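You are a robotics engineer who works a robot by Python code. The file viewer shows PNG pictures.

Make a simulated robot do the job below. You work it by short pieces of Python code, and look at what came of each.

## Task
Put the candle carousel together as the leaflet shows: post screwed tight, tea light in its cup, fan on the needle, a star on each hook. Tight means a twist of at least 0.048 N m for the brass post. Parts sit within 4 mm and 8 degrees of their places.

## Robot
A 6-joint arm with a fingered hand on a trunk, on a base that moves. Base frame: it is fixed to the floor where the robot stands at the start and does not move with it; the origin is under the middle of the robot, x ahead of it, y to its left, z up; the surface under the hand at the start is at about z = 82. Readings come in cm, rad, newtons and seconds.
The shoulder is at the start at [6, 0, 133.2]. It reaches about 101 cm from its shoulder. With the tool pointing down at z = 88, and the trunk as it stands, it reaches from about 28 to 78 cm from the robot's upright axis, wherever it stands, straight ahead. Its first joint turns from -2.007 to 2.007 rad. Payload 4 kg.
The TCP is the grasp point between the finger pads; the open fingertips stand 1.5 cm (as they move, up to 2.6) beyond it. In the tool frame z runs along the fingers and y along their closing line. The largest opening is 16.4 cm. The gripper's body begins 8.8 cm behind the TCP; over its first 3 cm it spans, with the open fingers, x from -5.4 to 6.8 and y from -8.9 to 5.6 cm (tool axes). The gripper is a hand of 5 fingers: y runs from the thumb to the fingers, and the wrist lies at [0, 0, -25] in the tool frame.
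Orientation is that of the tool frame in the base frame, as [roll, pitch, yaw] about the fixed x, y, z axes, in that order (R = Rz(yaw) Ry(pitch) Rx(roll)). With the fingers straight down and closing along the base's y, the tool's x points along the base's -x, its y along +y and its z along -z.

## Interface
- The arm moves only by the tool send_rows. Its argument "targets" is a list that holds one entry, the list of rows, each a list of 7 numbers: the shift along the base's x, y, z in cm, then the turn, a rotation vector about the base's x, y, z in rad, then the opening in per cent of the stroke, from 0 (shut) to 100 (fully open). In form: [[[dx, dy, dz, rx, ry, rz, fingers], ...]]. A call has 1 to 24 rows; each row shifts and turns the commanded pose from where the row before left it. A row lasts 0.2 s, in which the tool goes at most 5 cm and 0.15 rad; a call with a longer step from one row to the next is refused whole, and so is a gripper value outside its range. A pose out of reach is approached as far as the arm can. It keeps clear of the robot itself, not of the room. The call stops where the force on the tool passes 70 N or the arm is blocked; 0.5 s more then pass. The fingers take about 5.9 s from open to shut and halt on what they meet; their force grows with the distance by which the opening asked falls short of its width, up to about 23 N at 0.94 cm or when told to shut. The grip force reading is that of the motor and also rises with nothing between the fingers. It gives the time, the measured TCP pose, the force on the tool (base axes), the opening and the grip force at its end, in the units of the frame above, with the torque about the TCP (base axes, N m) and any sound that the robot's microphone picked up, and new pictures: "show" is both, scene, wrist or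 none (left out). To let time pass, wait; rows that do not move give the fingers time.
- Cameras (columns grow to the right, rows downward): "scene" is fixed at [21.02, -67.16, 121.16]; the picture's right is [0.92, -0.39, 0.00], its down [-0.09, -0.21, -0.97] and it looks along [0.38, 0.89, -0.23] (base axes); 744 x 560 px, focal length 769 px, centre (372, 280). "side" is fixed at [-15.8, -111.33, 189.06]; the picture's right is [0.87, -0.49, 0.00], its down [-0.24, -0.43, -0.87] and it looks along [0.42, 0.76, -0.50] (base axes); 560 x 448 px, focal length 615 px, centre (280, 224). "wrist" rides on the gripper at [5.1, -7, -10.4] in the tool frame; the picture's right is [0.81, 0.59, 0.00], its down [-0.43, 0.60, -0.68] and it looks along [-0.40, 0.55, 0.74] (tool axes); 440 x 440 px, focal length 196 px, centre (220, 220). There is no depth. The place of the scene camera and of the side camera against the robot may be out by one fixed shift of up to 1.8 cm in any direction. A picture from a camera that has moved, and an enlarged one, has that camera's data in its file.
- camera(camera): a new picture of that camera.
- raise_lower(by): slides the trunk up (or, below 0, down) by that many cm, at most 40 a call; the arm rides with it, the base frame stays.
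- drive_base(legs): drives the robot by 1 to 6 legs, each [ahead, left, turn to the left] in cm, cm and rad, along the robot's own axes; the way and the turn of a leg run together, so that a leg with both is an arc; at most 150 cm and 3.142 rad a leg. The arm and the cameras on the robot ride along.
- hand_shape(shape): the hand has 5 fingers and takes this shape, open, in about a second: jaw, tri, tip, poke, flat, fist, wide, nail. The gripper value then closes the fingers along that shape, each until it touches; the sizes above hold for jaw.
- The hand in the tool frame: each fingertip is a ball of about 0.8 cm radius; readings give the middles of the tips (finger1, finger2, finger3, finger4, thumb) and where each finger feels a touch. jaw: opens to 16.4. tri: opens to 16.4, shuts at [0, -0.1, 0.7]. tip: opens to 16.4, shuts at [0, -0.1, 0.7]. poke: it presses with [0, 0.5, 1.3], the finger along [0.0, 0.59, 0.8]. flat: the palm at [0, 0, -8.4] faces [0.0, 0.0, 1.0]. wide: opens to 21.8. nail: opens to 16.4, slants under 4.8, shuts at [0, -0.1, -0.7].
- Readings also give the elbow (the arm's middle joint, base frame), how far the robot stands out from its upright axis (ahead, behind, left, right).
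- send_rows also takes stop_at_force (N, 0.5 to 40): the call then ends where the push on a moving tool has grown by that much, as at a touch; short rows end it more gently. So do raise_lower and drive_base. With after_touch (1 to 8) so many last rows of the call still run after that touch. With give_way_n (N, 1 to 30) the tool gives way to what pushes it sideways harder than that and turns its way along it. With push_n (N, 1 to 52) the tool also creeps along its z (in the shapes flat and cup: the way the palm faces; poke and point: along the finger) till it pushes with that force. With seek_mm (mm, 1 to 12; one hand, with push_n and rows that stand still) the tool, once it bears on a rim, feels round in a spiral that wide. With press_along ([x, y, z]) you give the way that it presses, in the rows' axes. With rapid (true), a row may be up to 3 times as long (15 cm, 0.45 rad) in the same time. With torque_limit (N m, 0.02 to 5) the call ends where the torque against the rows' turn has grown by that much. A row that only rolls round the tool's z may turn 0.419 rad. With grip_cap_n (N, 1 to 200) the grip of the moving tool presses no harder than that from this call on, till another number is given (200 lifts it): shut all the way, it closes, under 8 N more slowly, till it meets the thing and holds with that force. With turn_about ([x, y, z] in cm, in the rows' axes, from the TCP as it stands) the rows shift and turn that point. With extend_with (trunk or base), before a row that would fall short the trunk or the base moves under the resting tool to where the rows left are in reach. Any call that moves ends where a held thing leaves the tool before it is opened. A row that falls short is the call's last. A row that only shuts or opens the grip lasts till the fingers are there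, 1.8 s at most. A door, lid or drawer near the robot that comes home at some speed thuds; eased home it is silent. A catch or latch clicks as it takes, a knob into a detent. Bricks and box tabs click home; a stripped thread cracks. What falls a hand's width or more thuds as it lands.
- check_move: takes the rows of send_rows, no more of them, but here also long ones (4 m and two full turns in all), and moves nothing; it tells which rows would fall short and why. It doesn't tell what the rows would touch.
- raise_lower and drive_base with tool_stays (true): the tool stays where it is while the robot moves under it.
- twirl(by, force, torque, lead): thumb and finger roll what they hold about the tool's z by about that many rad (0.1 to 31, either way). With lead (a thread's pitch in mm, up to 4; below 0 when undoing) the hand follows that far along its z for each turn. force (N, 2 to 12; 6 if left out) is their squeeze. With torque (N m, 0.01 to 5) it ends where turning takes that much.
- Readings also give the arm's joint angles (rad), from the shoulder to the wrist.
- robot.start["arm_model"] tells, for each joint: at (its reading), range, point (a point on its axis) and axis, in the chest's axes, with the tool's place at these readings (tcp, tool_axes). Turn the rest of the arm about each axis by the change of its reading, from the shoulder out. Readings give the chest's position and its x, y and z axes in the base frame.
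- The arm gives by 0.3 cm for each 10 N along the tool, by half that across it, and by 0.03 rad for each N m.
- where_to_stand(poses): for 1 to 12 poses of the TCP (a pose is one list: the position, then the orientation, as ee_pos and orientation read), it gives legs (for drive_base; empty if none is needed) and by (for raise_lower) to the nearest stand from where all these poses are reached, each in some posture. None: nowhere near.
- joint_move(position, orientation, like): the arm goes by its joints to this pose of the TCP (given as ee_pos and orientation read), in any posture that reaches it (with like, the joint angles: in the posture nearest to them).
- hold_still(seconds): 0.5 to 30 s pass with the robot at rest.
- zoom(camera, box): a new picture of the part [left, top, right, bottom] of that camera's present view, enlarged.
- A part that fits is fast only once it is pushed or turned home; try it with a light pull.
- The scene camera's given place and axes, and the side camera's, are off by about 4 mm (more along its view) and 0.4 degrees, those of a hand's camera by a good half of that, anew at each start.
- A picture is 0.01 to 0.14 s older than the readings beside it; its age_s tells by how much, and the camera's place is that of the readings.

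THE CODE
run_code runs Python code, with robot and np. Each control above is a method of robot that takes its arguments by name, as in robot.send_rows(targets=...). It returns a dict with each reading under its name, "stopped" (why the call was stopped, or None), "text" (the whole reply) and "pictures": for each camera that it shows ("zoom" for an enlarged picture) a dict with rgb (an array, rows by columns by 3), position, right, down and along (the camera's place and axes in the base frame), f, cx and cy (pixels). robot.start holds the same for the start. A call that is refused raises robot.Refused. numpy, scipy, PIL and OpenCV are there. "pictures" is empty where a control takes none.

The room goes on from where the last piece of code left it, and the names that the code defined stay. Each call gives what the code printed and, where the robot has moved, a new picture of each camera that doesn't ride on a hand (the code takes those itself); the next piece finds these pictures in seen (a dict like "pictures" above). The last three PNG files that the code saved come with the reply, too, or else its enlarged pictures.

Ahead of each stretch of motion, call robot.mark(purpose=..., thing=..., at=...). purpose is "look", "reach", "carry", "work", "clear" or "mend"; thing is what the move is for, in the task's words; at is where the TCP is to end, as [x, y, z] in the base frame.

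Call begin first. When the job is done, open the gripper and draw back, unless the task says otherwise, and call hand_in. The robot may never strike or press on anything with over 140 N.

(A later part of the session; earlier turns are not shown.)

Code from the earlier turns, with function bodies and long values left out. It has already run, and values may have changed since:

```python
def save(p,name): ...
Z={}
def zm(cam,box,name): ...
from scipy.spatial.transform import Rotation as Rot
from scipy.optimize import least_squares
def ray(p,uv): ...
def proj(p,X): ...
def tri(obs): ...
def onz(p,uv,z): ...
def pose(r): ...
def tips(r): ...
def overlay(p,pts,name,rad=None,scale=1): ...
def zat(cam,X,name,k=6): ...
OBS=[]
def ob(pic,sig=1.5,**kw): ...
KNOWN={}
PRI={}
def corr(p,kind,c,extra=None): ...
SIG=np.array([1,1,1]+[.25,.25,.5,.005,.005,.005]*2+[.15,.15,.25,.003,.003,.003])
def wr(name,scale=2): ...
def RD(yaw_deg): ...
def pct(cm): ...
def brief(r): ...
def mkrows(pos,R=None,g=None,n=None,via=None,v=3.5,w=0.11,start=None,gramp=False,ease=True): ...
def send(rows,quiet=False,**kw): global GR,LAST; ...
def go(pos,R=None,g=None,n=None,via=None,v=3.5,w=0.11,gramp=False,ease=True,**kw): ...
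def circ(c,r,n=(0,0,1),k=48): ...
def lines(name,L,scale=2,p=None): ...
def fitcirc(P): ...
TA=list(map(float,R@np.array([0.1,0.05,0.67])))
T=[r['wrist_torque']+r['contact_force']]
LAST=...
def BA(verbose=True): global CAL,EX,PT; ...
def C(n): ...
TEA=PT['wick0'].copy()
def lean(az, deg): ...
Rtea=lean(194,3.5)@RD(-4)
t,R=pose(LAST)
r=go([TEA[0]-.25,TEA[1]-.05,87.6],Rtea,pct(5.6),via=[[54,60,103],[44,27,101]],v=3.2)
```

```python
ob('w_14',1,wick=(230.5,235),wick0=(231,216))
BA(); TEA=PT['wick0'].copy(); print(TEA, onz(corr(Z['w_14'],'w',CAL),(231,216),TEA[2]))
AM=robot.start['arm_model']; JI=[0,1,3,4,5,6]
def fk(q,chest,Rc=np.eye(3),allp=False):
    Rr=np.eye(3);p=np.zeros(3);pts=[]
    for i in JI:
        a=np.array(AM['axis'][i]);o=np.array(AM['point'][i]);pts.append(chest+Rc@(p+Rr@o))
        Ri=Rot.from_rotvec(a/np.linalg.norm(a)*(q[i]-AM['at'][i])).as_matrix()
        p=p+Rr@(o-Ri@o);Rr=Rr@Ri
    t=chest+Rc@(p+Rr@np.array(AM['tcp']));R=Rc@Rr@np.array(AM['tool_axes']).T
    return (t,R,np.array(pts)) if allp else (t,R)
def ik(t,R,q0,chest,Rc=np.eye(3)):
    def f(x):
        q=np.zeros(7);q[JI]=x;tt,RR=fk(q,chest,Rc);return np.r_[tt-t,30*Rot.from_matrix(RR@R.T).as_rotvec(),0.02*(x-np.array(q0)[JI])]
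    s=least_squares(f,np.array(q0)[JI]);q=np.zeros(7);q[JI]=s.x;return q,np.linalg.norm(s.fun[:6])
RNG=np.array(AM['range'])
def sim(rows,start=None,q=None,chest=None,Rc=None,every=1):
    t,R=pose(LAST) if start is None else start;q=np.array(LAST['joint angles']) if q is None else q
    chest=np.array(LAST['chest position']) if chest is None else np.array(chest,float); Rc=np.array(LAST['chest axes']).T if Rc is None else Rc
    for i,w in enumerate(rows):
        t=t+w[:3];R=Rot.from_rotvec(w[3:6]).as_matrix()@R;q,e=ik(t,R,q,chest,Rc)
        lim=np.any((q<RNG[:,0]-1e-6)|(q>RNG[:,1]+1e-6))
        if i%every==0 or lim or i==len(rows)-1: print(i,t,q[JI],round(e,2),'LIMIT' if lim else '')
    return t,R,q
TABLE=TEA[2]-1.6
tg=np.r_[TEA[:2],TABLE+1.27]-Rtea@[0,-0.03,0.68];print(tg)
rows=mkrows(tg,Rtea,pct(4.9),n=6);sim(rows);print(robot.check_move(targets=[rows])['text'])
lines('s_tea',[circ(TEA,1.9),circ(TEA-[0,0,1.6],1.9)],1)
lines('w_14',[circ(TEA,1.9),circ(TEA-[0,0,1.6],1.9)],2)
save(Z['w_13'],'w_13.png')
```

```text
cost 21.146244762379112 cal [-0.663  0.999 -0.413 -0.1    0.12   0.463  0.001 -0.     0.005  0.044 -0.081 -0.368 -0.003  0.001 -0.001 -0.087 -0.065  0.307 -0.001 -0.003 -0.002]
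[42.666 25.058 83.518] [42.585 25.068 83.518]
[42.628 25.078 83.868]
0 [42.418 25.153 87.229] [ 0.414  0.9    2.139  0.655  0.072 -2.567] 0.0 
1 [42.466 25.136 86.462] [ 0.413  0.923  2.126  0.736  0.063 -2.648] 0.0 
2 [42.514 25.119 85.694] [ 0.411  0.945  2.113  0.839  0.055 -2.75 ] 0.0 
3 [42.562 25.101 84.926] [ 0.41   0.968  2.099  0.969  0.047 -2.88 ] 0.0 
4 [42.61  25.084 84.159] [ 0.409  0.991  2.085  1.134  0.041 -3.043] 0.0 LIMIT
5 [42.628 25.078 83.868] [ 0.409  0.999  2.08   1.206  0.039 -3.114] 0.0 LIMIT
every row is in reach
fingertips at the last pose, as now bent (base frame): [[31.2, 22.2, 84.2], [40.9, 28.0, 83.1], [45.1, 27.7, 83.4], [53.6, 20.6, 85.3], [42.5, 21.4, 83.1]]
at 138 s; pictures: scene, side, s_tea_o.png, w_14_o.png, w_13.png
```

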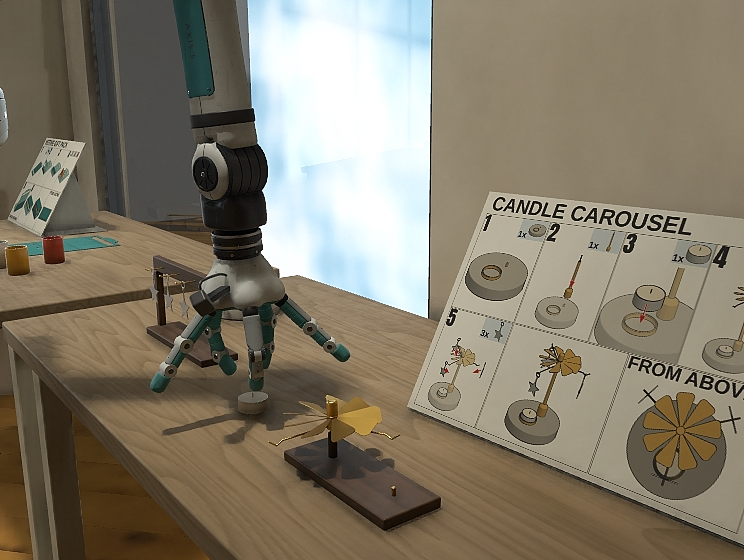

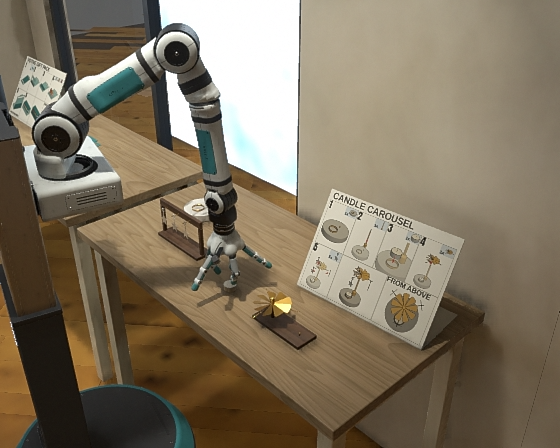

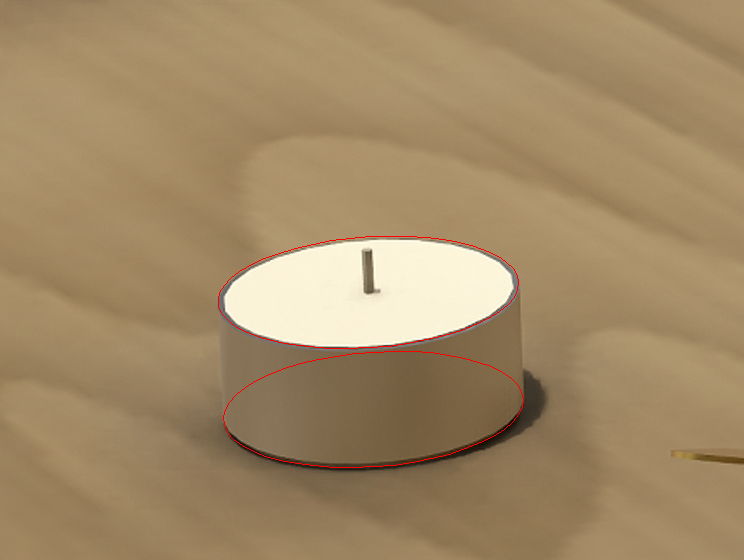

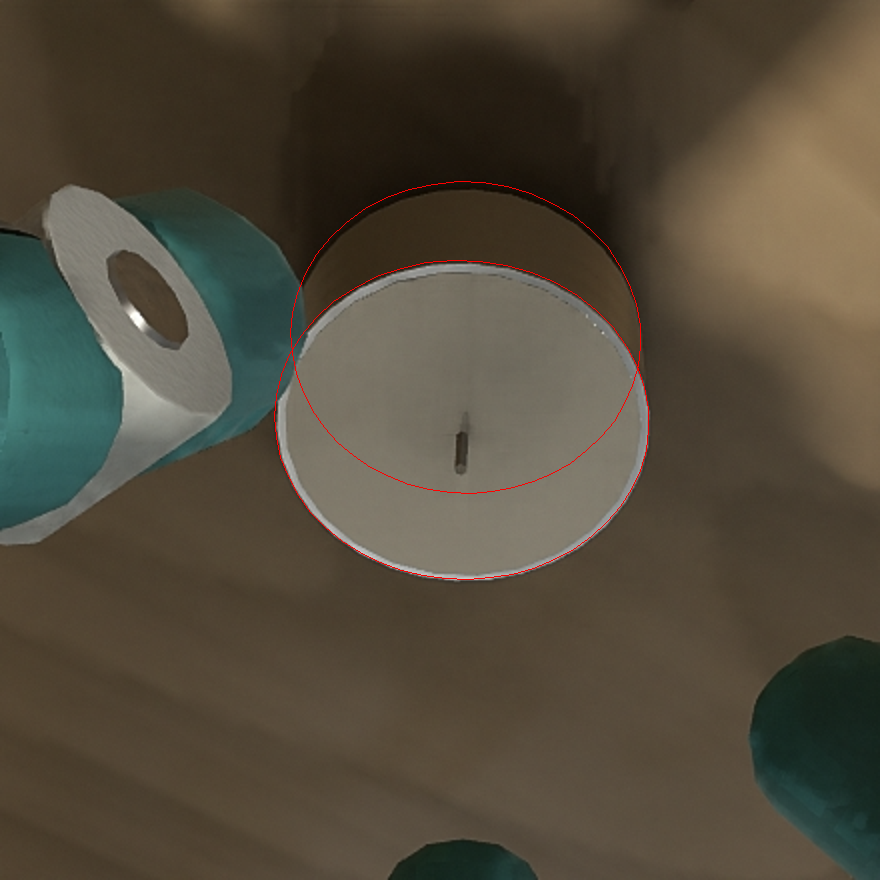

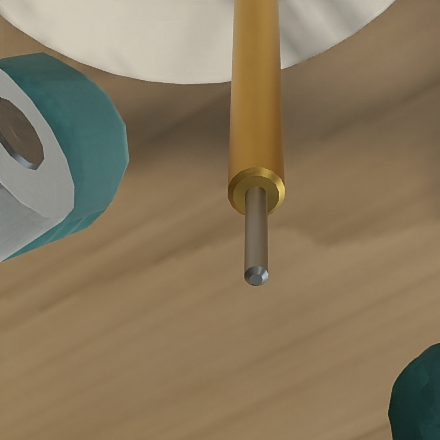

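```python
Rz=lambda d: Rot.from_euler('z',d,degrees=True).as_matrix()
Rtea2=Rz(-24)@Rtea
tg=np.r_[42.6,25.06,TABLE+1.3]-Rtea2@[0,-0.03,0.68]
rows=mkrows(tg,Rtea2,pct(4.9),n=7);sim(rows,every=2)
r=send(rows)
zat('scene',TEA+[1.2,0,0],'s_15',7)
zat('wrist',TEA,'w_15',3)
t,R=pose(LAST);print(tips(LAST))
```

```text
0 [42.41  25.156 87.31 ] [ 0.413  0.897  2.141  0.648  0.071 -2.536] 0.0 
2 [42.471 25.133 86.032] [ 0.406  0.935  2.124  0.812  0.045 -2.546] 0.0 
4 [42.533 25.109 84.738] [ 0.399  0.972  2.103  1.192  0.022 -2.77 ] 0.0 
5 [42.563 25.098 84.108] [ 0.395  0.991  2.093  1.646  0.015 -3.147] 0.0 LIMIT
6 [42.573 25.094 83.898] [ 0.394  0.997  2.089  1.876  0.013 -3.352] 0.0 LIMIT
time_s: 139.6
ee_pos: [42.59, 24.99, 84.03]
orientation: [3.125, 0.051, 2.654]
contact_force: [-0.2, -0.6, -0.1]
wrist_torque: [0.02, -0.03, 0.01]
opening: 4.92
grip_force: 0.0
fingertips: [[11.31, -3.75, -1.07], [1.86, 2.63, 0.72], [-1.91, 2.61, 0.63], [-11.28, -3.68, -1.08], [-0.01, -3.22, 0.58]]
joint angles: [0.393, 0.997, 0.0, 2.084, 0.862, 0.016, -2.34]
joints allow a turn about the tool's z of: [6.283, -1.396]
robot x, y, heading: [-0.15, 40.22, 0.001]
chest position: [0.27, 39.98, 133.1]
s_15 (560, 744, 3) 5384.3 1195.4 -527.0
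w_15 (440, 440, 3) 588.3 214.2 264.2
[[30.801 26.978 84.46 ]
 [42.217 28.178 83.26 ]
 [45.529 26.397 83.542]
 [50.764 16.47  85.622]
 [41.123 22.134 83.398]]
at 140 s; pictures: scene, side, s_15.png, w_15.png
```

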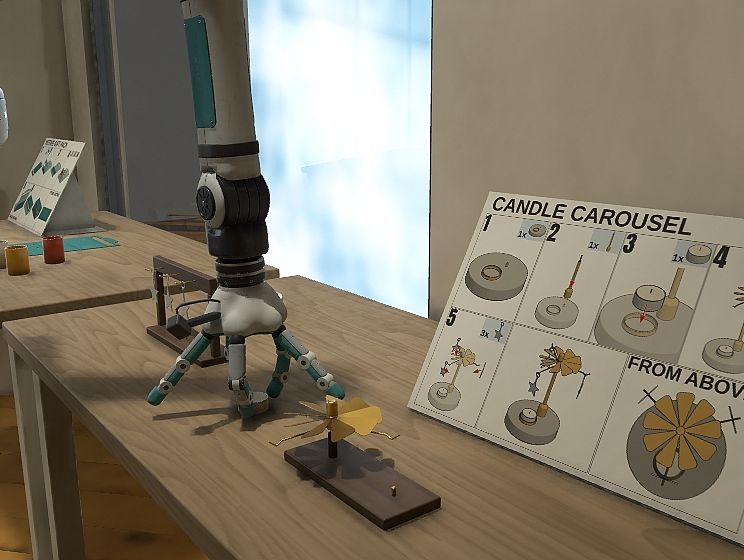

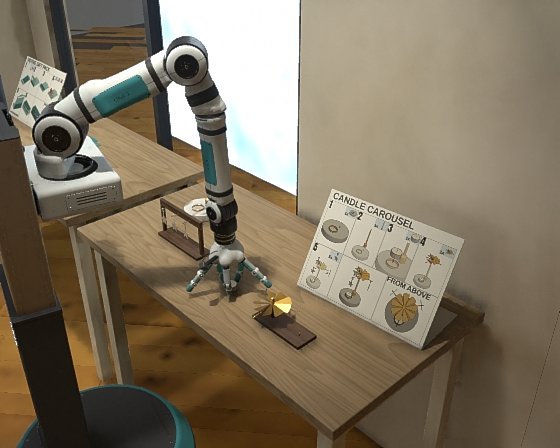

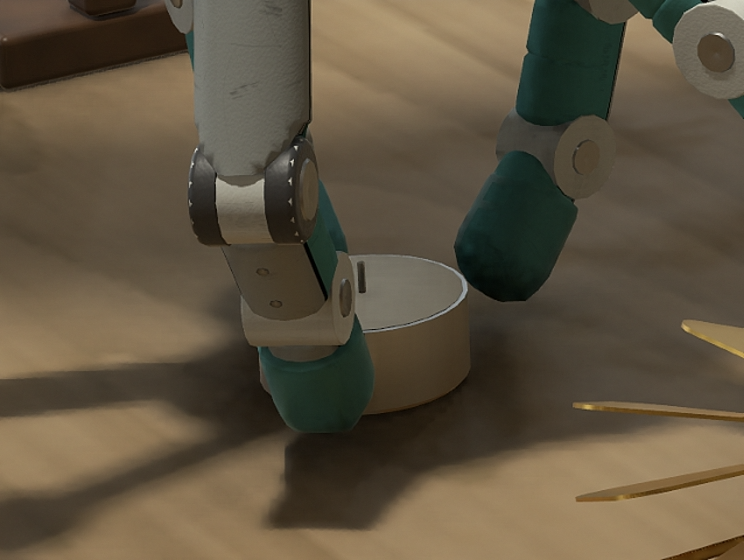

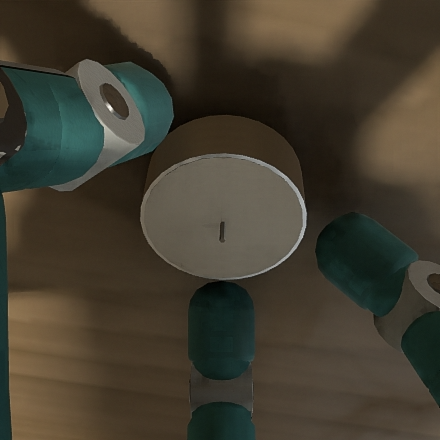

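```python
r=send([[0,0,-0.17,0,0,0,pct(4.4)],[0,0,0,0,0,0,0]],grip_cap_n=5)
if r['grip_force']<3.5: r=send([[0,0,0,0,0,0,0]]*3)
zat('scene',TEA+[1.2,0,0],'s_16',7)
zat('wrist',TEA,'w_16',3)
```

```text
time_s: 141.2
ee_pos: [42.82, 24.98, 83.84]
orientation: [3.126, 0.049, 2.655]
contact_force: [-0.2, -0.4, 0.5]
wrist_torque: [-0.01, -0.01, 0.01]
opening: 3.43
grip_force: 4.7
fingertips: [[10.52, -3.39, -0.49], [1.52, 2.03, 0.57], [-1.41, 1.93, 0.48], [-10.5, -3.49, -0.56], [-0.07, -2.62, 0.77]]
touch: [-, [1.25, 1.52, 0.53], [-1.06, 1.34, 0.66], -, [0.1, -1.97, 0.74]]
joint angles: [0.393, 1.002, 0.0, 2.079, 0.86, 0.014, -2.339]
joints allow a turn about the tool's z of: [6.283, -1.745]
robot x, y, heading: [-0.15, 40.22, 0.001]
chest position: [0.28, 39.98, 133.1]
s_16 (560, 744, 3) 5384.3 1195.4 -527.0
w_16 (440, 440, 3) 588.3 210.6 264.2
at 141 s; pictures: scene, side, s_16.png, w_16.png
```

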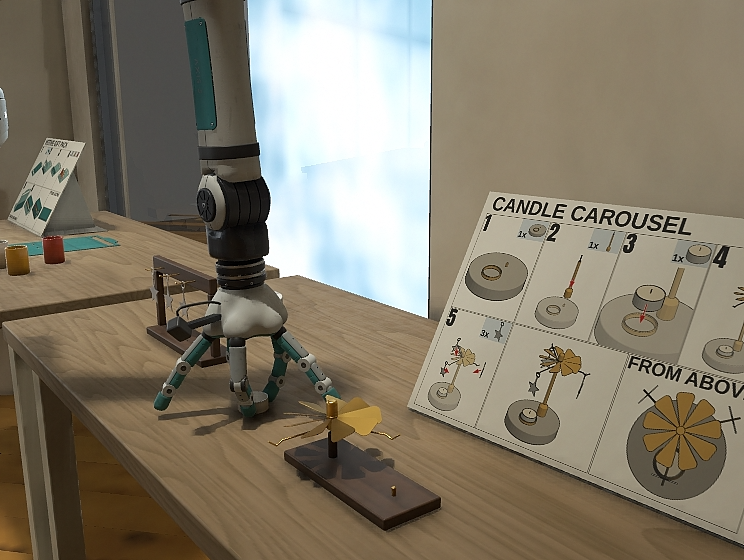

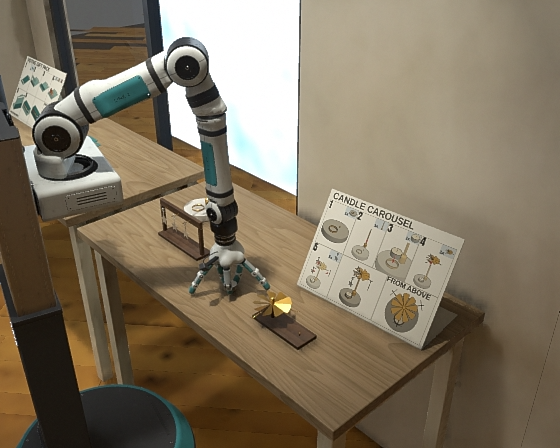

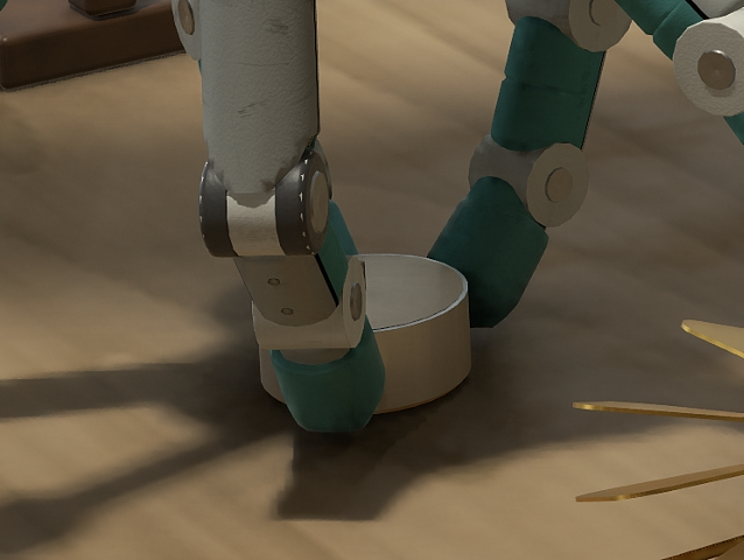

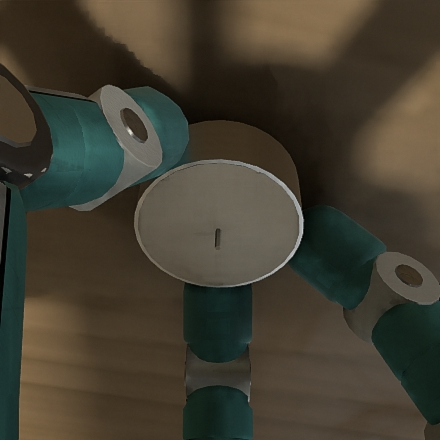

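```python
ob('w_13',1.2,ndlP=(256,278.5),shP=(256.5,193)); ob('s_12',1,ndlP=(366,41),shP=(368,95),neckP=(378.5,351)); ob('w_13b',1.5,neckP=(287,331))
ob('s_rack',2,bNF=(369,170),bNB=(401,165),bFF=(127,68),bFB=(153,65),fNF=(335,522),fNB=(492,488),fFB=(238,349))
ob('d_rack',2,bNF=(318,213),bNB=(335,206),bFF=(96,76),bFB=(111,70),fNF=(305,413),fNB=(388,375),fFB=(167,232))
BA()
for n in 'ndlP shP neckP bNF bNB bFF bFB fNF fNB fFB peg1 peg2 peg3 root1 root2'.split(): print(n,PT[n])
zb=PT['stud0'][2]
cc,e=fitcirc([onz(C('w_13b'),uv,zb+0.6) for uv in [(118.5,160),(272,168),(198,255),(139,226),(252,227),(141,95),(248,96)]]);print('cup',cc,e,PT['neckP'][:2]-cc[:2])
CUP=np.r_[cc[:2],zb]
lines('w_13b',[circ(CUP+[0,0,.6],2.25),circ(CUP+[0,0,.6],2.05)],2)
lines('s_12',[circ(CUP+[0,0,.6],2.25)],1)
t,R=pose(LAST)
p=corr(Z['w_16'],'w',CAL)
top=onz(p,(218.5,229),TEA[2]); tea_t=R.T@(top-[0,0,1.6]-t); tean_t=R.T@[0,0,1]; print(tea_t,tean_t)
lines('w_16',[circ(top,1.9),circ(top-[0,0,1.55],1.9)],2,p)
```

```text
cost 21.670323298865867 cal [-0.643  1.005 -0.419 -0.104  0.116  0.464  0.001 -0.     0.005  0.049 -0.078 -0.359 -0.003  0.    -0.001 -0.087 -0.062  0.315 -0.001 -0.003 -0.002]
ndlP [56.058 71.674 99.19 ]
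shP [56.037 71.687 97.169]
neckP [56.044 71.665 87.469]
bNF [41.518 43.576 95.082]
bNB [42.652 43.848 95.083]
bFF [36.461 64.851 95.087]
bFB [37.497 65.198 95.056]
fNF [39.559 42.794 83.114]
fNB [45.328 44.303 83.051]
fFB [40.106 65.741 83.039]
peg1 [37.23  47.573 94.116]
peg2 [35.812 53.395 94.116]
peg3 [34.397 59.317 94.117]
root1 [40.36  48.328 93.922]
root2 [38.949 54.14  93.921]
cup [51.594 70.328  2.244] 0.05891698693331682 [4.45  1.338]
[-0.014  0.072  1.926] [-0.049  0.016 -0.999]
at 141 s; pictures: w_13b_o.png, s_12_o.png, w_16_o.png
```

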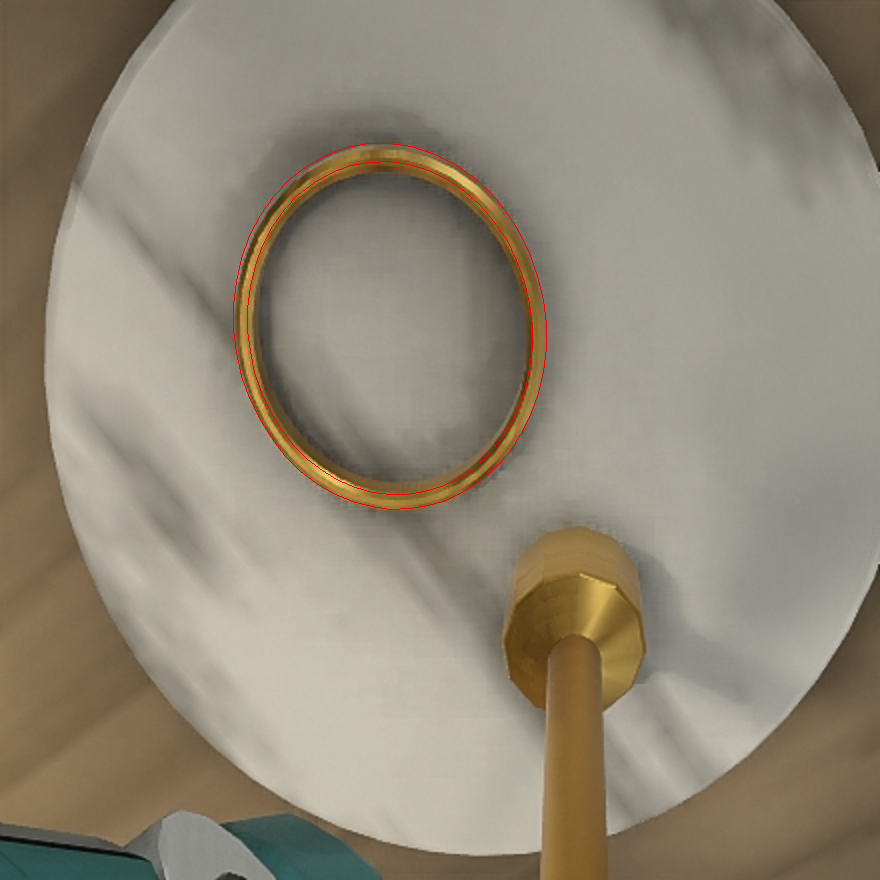

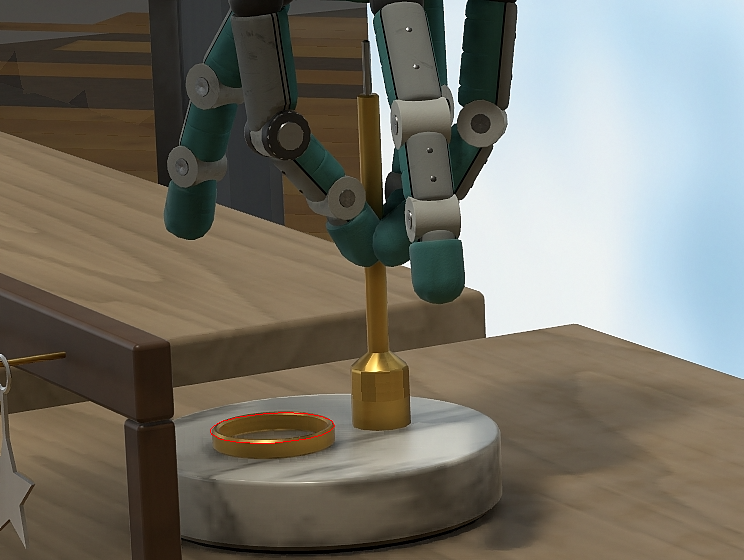

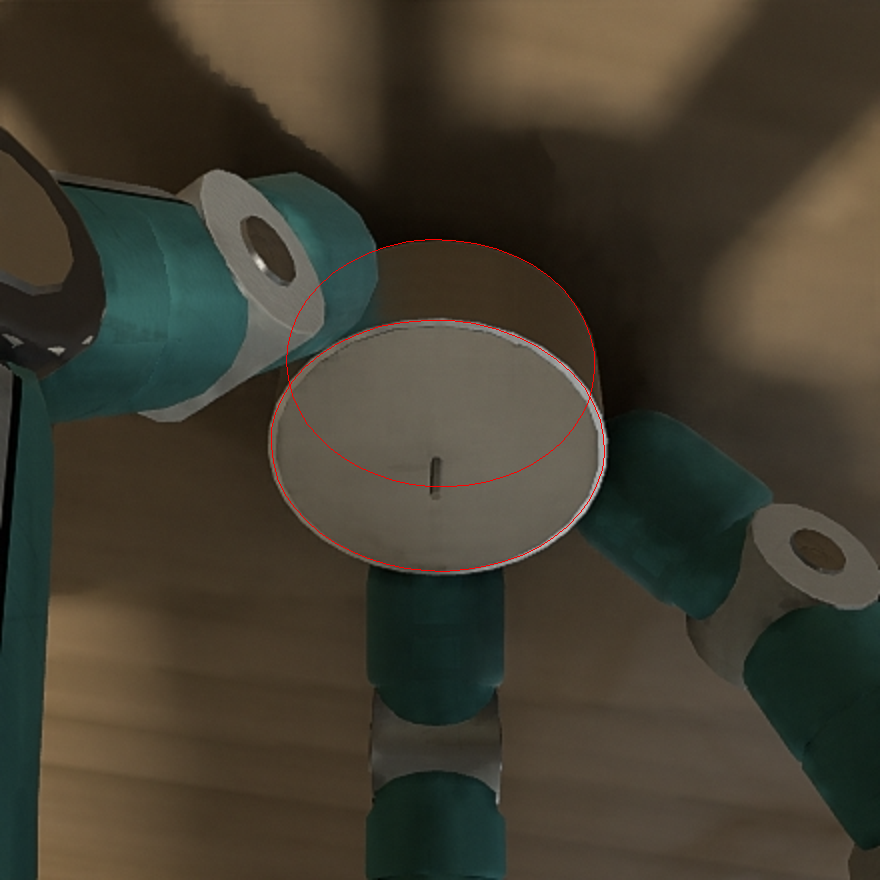

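```python
Rcup=lean(197,10.5)@RD(-3)
CUP[0]+=0.03
tcup=CUP+[0,0,0.28]-Rcup@tea_t; print(tcup)
robot.mark(purpose='carry',thing='tea light',at=list(map(float,tcup)))
t,R=pose(LAST)
rows=mkrows(tcup+[-0.2,-0.06,4.3],Rcup,via=[t+[1,0,17.5],[50.5,69.8,103]],v=3.0)
print(len(rows));sim(rows,every=3)
r=send(rows)
zat('scene',[54.5,72,93],'s_17',5)
wr('w_17a')
zat('wrist',CUP+[0,0,2.5],'w_17',3)
```

```text
[51.272 70.154 86.851]
22
0 [42.843 24.98  84.235] [ 0.393  0.989  2.081  0.505  0.023 -1.985] 0.0 
3 [43.188 25.03  90.156] [ 0.393  0.816  2.171  0.2    0.095 -1.719] 0.0 
6 [44.469 30.227 99.208] [ 0.262  0.538  2.293  0.106  0.229 -1.565] 0.0 
9 [ 46.232  41.238 101.755] [-0.028  0.464  2.311  0.032  0.258 -1.278] 0.0 
12 [ 47.937  52.579 102.272] [-0.305  0.497  2.221 -0.061  0.293 -0.99 ] 0.0 
15 [ 49.679  63.878 101.392] [-0.526  0.61   2.038 -0.134  0.348 -0.78 ] 0.0 
18 [50.9   70.006 94.705] [-0.619  0.832  1.859 -0.207  0.29  -0.683] 0.0 
21 [51.072 70.094 91.151] [-0.618  0.92   1.82  -0.253  0.235 -0.66 ] 0.0 
time_s: 146.6
ee_pos: [50.95, 70.23, 91.17]
orientation: [3.079, 0.172, 3.084]
contact_force: [-0.1, 0.6, -0.3]
wrist_torque: [0.03, 0.01, 0.02]
opening: 3.34
grip_force: 5.4
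fingertips: [[9.35, -3.06, 0.31], [1.53, 2.03, 0.67], [-1.49, 2.08, 0.72], [-9.43, -3.1, 0.39], [-0.03, -2.51, 0.7]]
touch: [-, [1.14, 1.5, 0.68], [-1.04, 1.52, 0.68], -, [0.12, -1.9, 0.72]]
joint angles: [-0.62, 0.916, 0.0, 1.827, -0.253, 0.23, -0.658]
joints allow a turn about the tool's z of: [3.665, -2.269]
robot x, y, heading: [-0.15, 40.22, 0.001]
chest position: [0.21, 40.14, 133.13]
s_17 (560, 744, 3) 3846.5 1013.5 418.5
w_17 (440, 440, 3) 588.7 220.6 343.7
at 147 s; pictures: scene, side, s_17.png, w_17a.png, w_17.png
```

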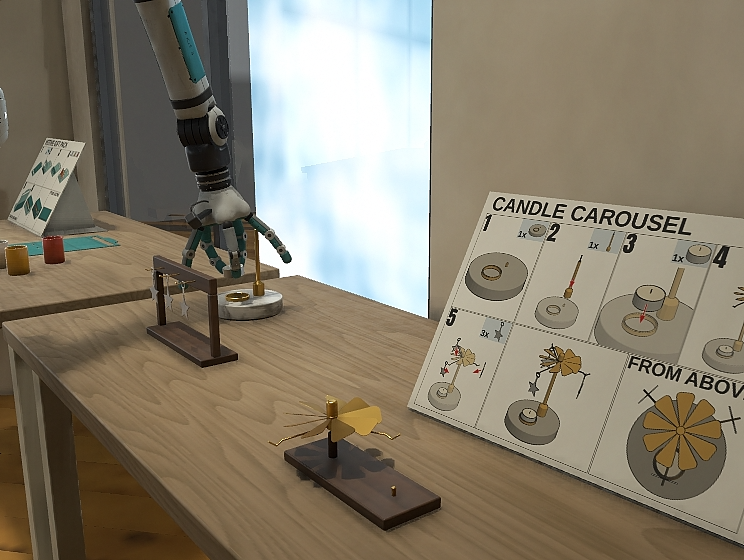

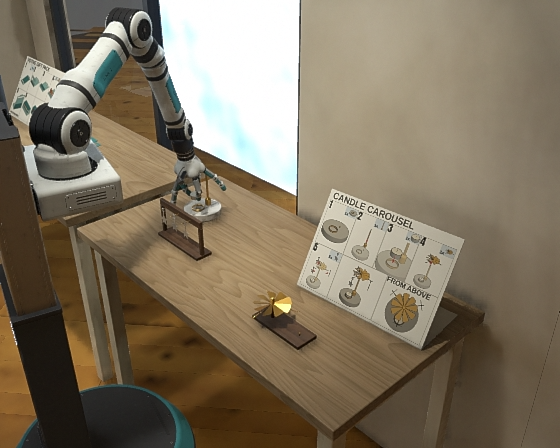

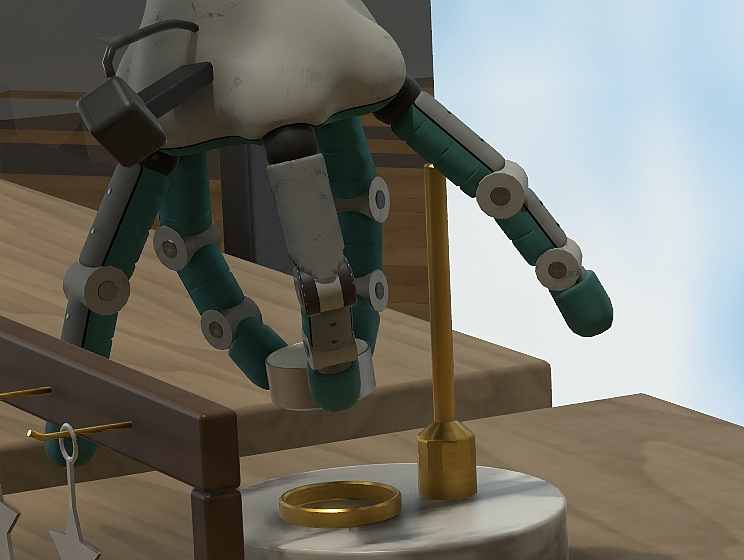

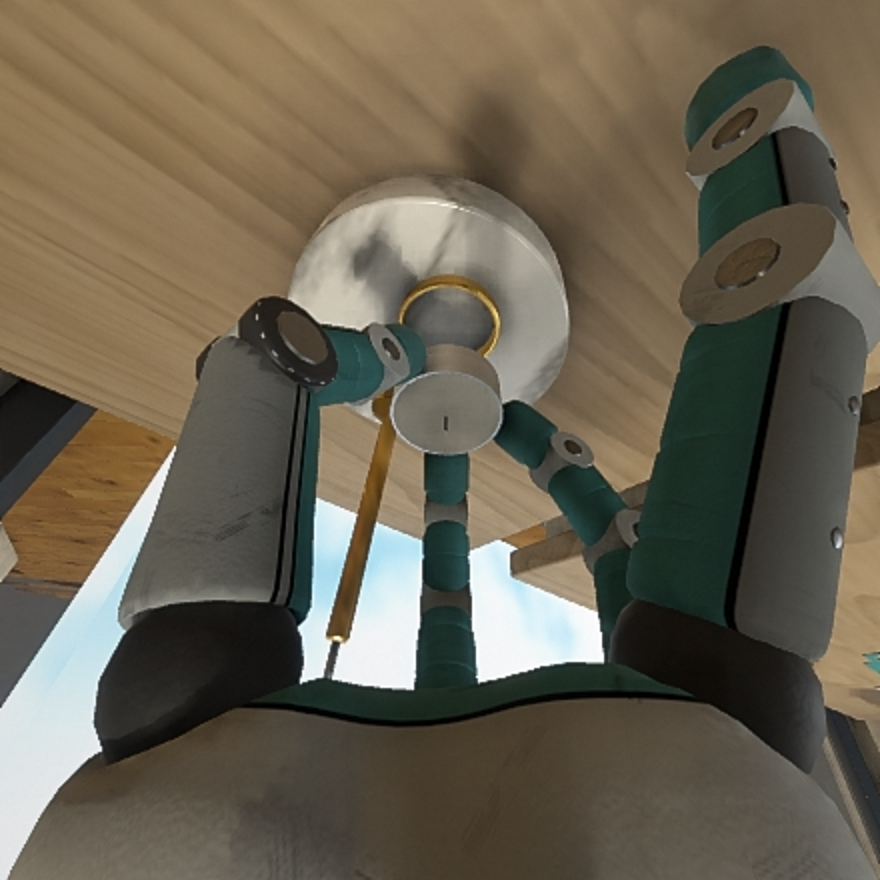

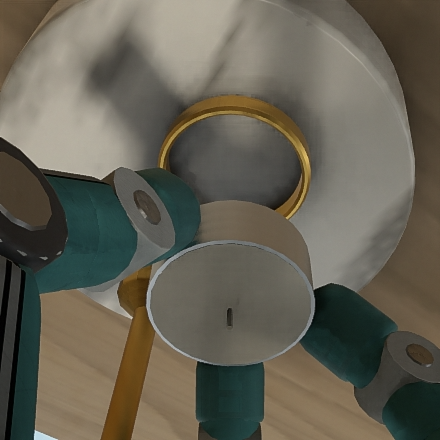

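```python
t,R=pose(LAST)
zat('wrist',CUP+[0,0,.6],'w_17b',6)
zat('scene',[52.7,71,87.5],'s_17b',12)
b=t+R@tea_t;n=R@tean_t
L=[circ(CUP+[0,0,.55],2.25),circ(CUP,2.25),circ(b,1.9,n),circ(b+1.6*n,1.9,n)]
lines('w_17b',L,2);lines('s_17b',L,1);lines('w_17',L,2)
print(b,n)
```

```text
w_17b (440, 440, 3) 1177.4 208.3 549.8
s_17b (560, 744, 3) 9231.5 1995.6 244.0
[51.302 70.402 89.283] [-0.125 -0.04   0.991]
at 147 s; pictures: w_17b_o.png, s_17b_o.png, w_17_o.png
```

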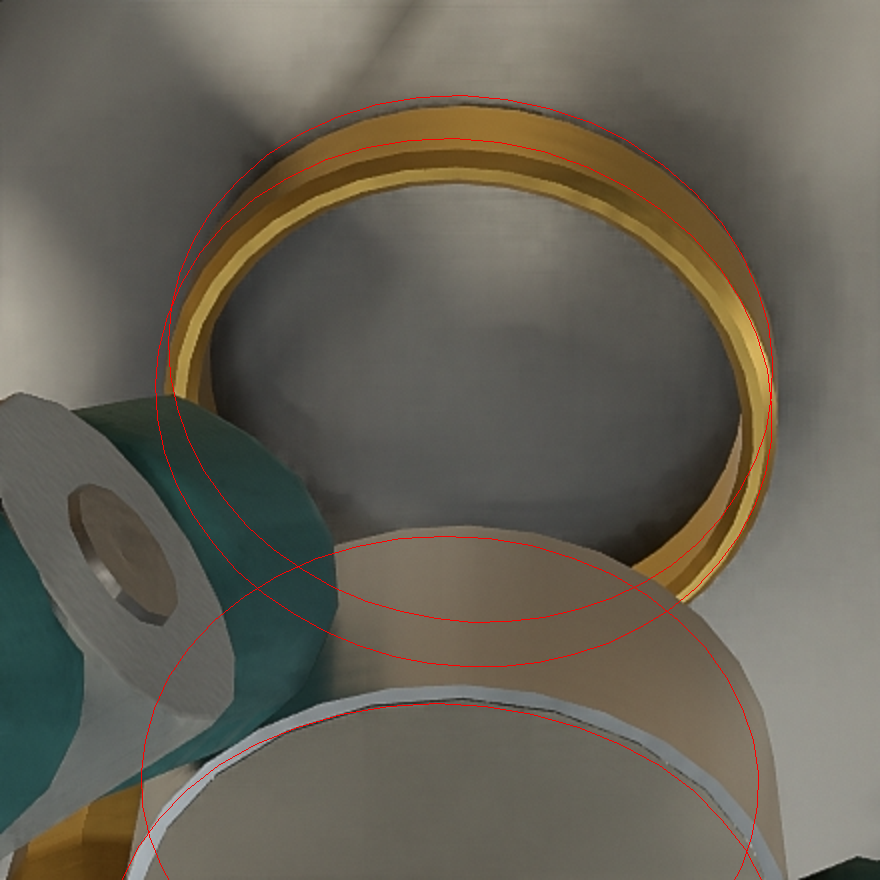

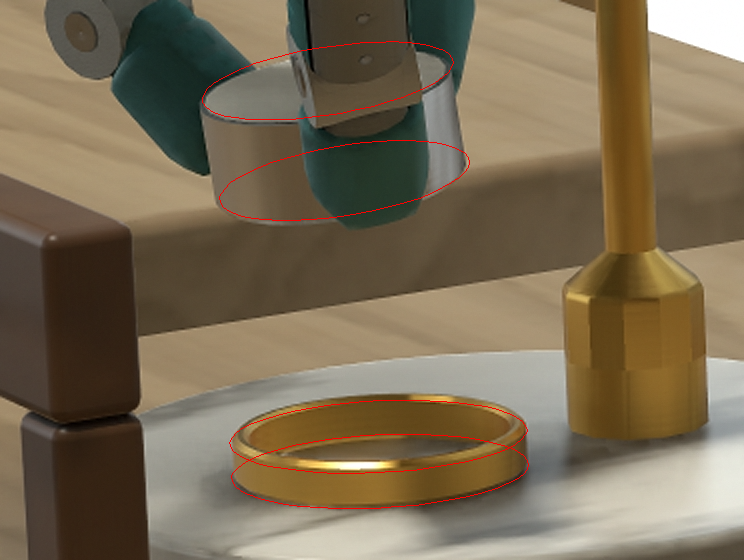

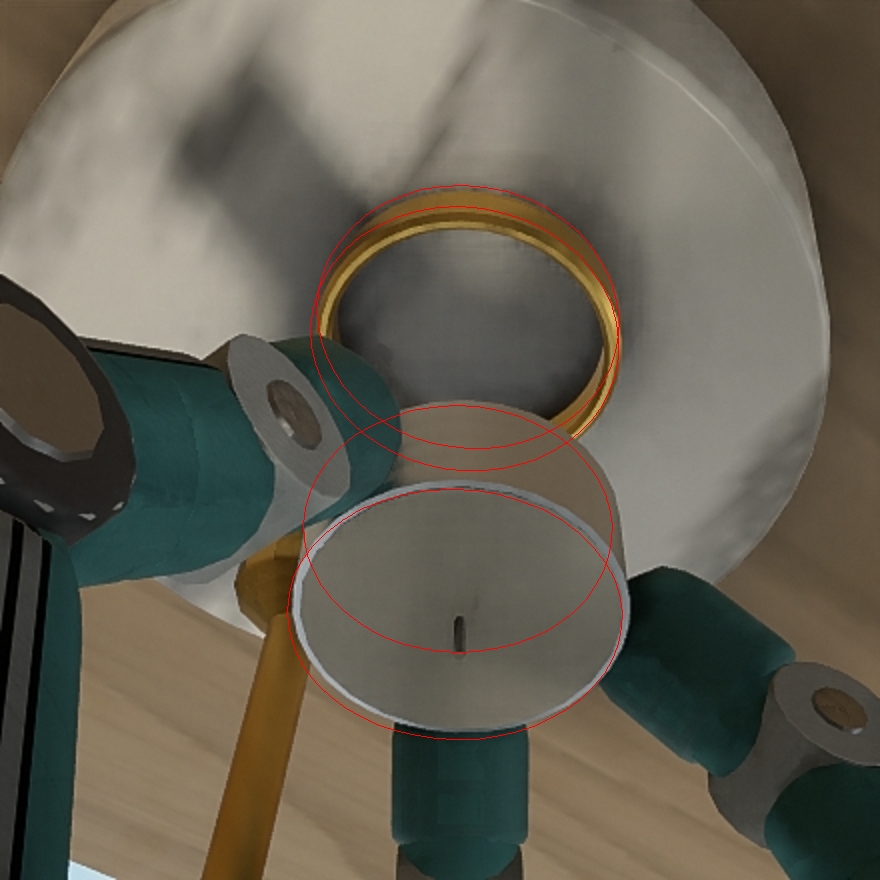

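```python
t,R=pose(LAST)
r=go(t+[0.38,0.0,-3.4],None,n=8,stop_at_force=2.5)
zat('scene',[52.7,71,86.5],'s_18',12)
zat('side',[52.7,71,86.5],'d_18',14)
zat('wrist',CUP+[0,0,1.3],'w_18',4.5)
```

```text
time_s: 148.7
ee_pos: [51.31, 70.13, 87.59]
orientation: [3.079, 0.172, 3.084]
contact_force: [0.1, -0.4, -0.5]
wrist_torque: [0.01, 0.0, 0.0]
opening: 3.26
grip_force: 4.7
fingertips: [[9.35, -3.06, 0.31], [1.39, 2.0, 0.66], [-1.49, 2.08, 0.72], [-9.43, -3.1, 0.39], [-0.03, -2.51, 0.7]]
touch: [-, [1.08, 1.53, 0.71], [-1.05, 1.5, 0.75], -, [0.15, -1.99, 0.66]]
joint angles: [-0.613, 1.004, 0.0, 1.773, -0.29, 0.197, -0.625]
joints allow a turn about the tool's z of: [3.665, -2.443]
robot x, y, heading: [-0.15, 40.22, 0.001]
chest position: [0.22, 40.15, 133.13]
s_18 (560, 744, 3) 9231.5 1993.2 181.6
d_18 (448, 560, 3) 8616.1 1435.0 498.4
w_18 (440, 440, 3) 882.5 208.8 331.6
at 149 s; pictures: scene, side, s_18.png, d_18.png, w_18.png
```

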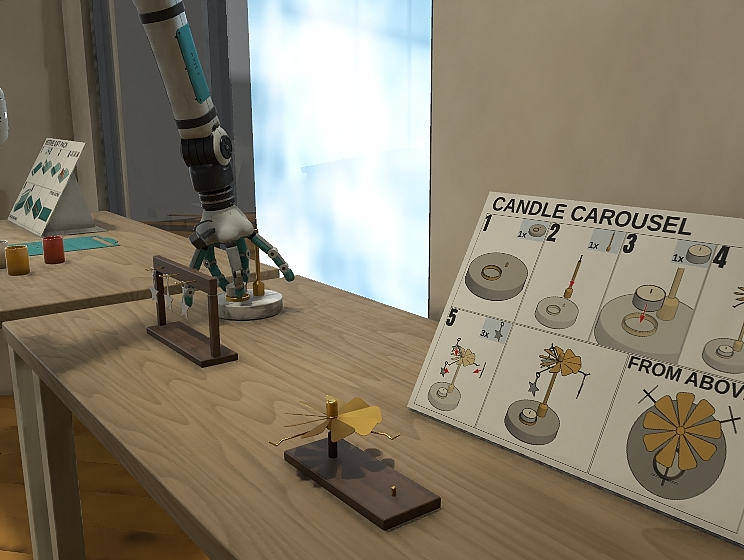

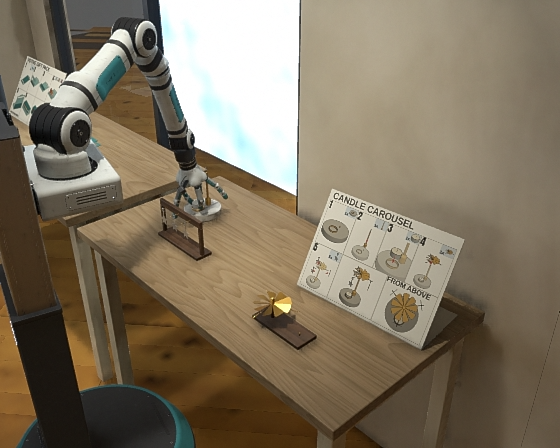

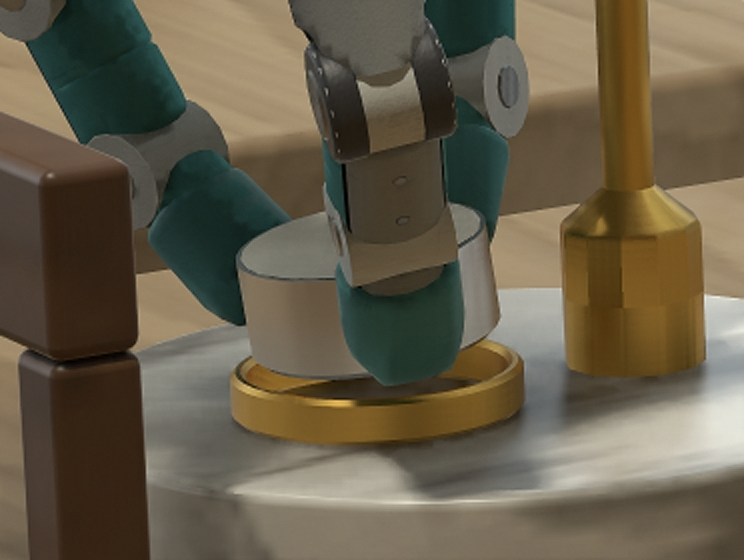

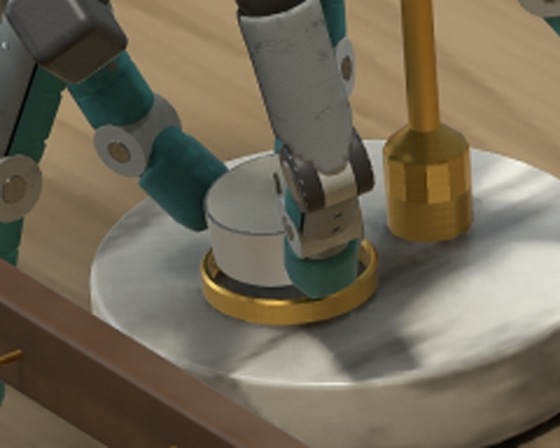

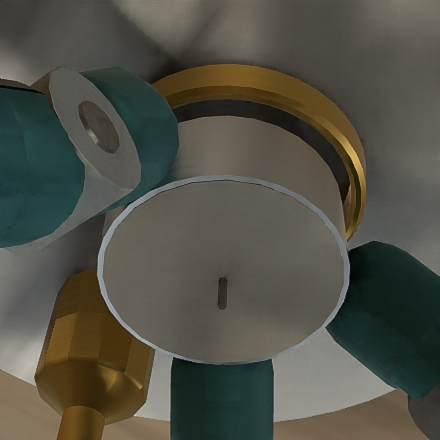

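```python
r=send([[0.01,0,-0.14,0,0,0,0]]*3+[[0,0,-0.1,0,0,0,0]]*5,stop_at_force=2)
zat('scene',[52.7,71,86.5],'s_19',12)
zat('wrist',CUP+[0,0,1.0],'w_19',4.5)
```

```text
time_s: 150.6
ee_pos: [51.32, 70.15, 87.02]
orientation: [3.079, 0.172, 3.084]
contact_force: [-0.9, 0.7, 1.5]
wrist_torque: [0.02, -0.01, 0.01]
opening: 3.2
grip_force: 4.8
fingertips: [[9.35, -3.06, 0.31], [1.45, 2.15, 0.7], [-1.49, 2.08, 0.72], [-9.43, -3.1, 0.39], [-0.03, -2.51, 0.7]]
touch: [-, [1.16, 1.47, 0.75], [-1.16, 1.5, 0.61], -, [0.17, -1.91, 0.68]]
joint angles: [-0.613, 1.021, 0.0, 1.763, -0.297, 0.192, -0.62]
joints allow a turn about the tool's z of: [3.665, -2.443]
robot x, y, heading: [-0.15, 40.23, 0.001]
chest position: [0.19, 40.16, 133.13]
stopped in row 7: the force on the tool changed by as much as was asked; the commanded pose now lies on the row's line, as far along as the tool got
STOPPED stopped in row 7: the force on the tool changed by as much as was asked; the commanded pose now lies on the row's line, as far along as the tool got
s_19 (560, 744, 3) 9231.5 1993.2 181.6
w_19 (440, 440, 3) 882.5 208.8 315.8
at 151 s; pictures: scene, side, s_19.png, w_19.png
```

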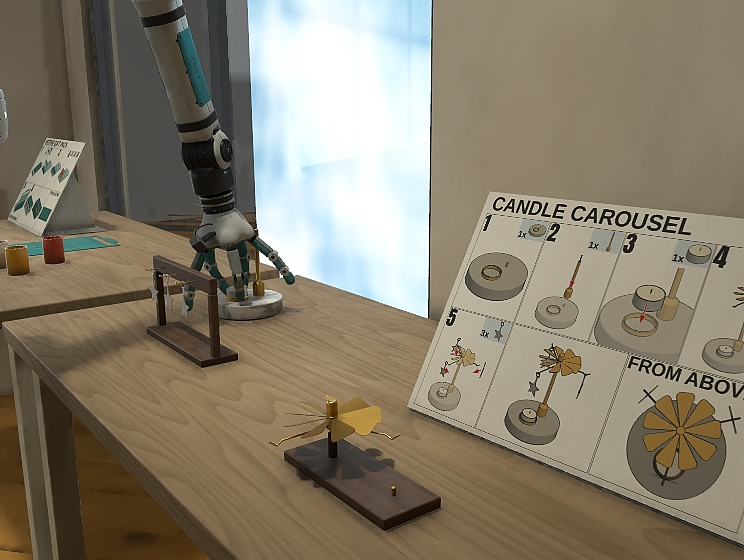

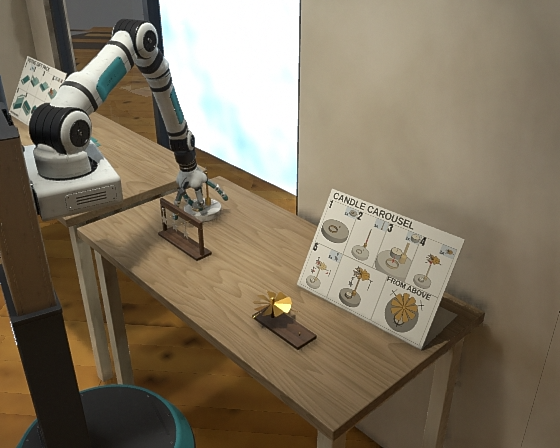

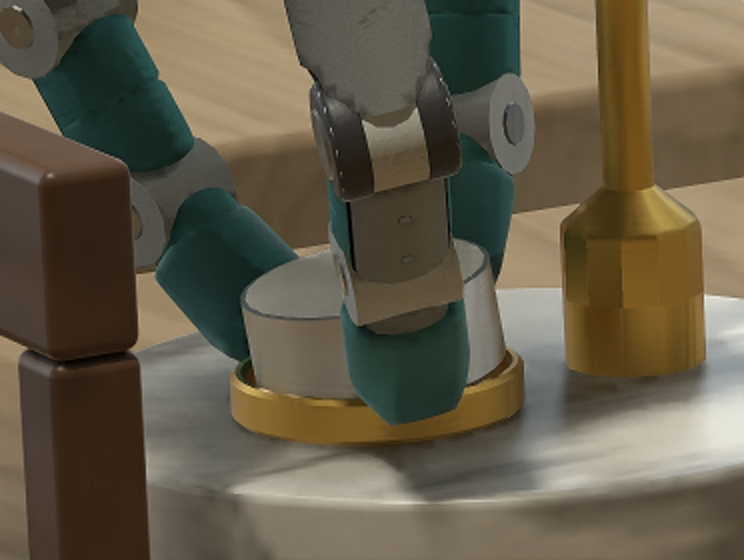

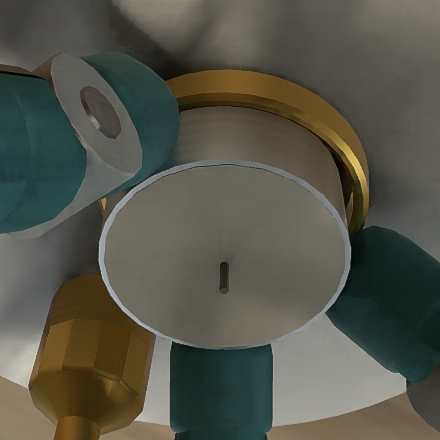

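```python
robot.mark(purpose='clear',thing='tea light',at=[50.8,70,101])
r=send([[-0.04,0,0,0,0,0,pct(4.8)]])
zat('scene',[52.7,71,86.5],'s_20',12)
zat('wrist',CUP+[0,0,1.0],'w_20',4.5)
lines('s_20',[circ(CUP+[0,0,1.6],1.9)],1)
```

```text
time_s: 152.1
ee_pos: [51.22, 70.1, 87.06]
orientation: [3.079, 0.172, 3.084]
contact_force: [0.8, 0.4, 0.4]
wrist_torque: [0.02, 0.02, 0.03]
opening: 4.86
grip_force: 0.2
fingertips: [[10.97, -3.65, -0.78], [1.95, 2.62, 0.7], [-1.91, 2.61, 0.62], [-11.1, -3.6, -1.0], [-0.03, -3.22, 0.55]]
joint angles: [-0.613, 1.019, 0.0, 1.766, -0.302, 0.19, -0.614]
joints allow a turn about the tool's z of: [3.665, -2.443]
robot x, y, heading: [-0.15, 40.22, 0.001]
chest position: [0.22, 40.14, 133.13]
s_20 (560, 744, 3) 9231.5 1993.2 181.6
w_20 (440, 440, 3) 882.5 209.7 305.9
at 152 s; pictures: scene, side, s_20.png, w_20.png, s_20_o.png
```

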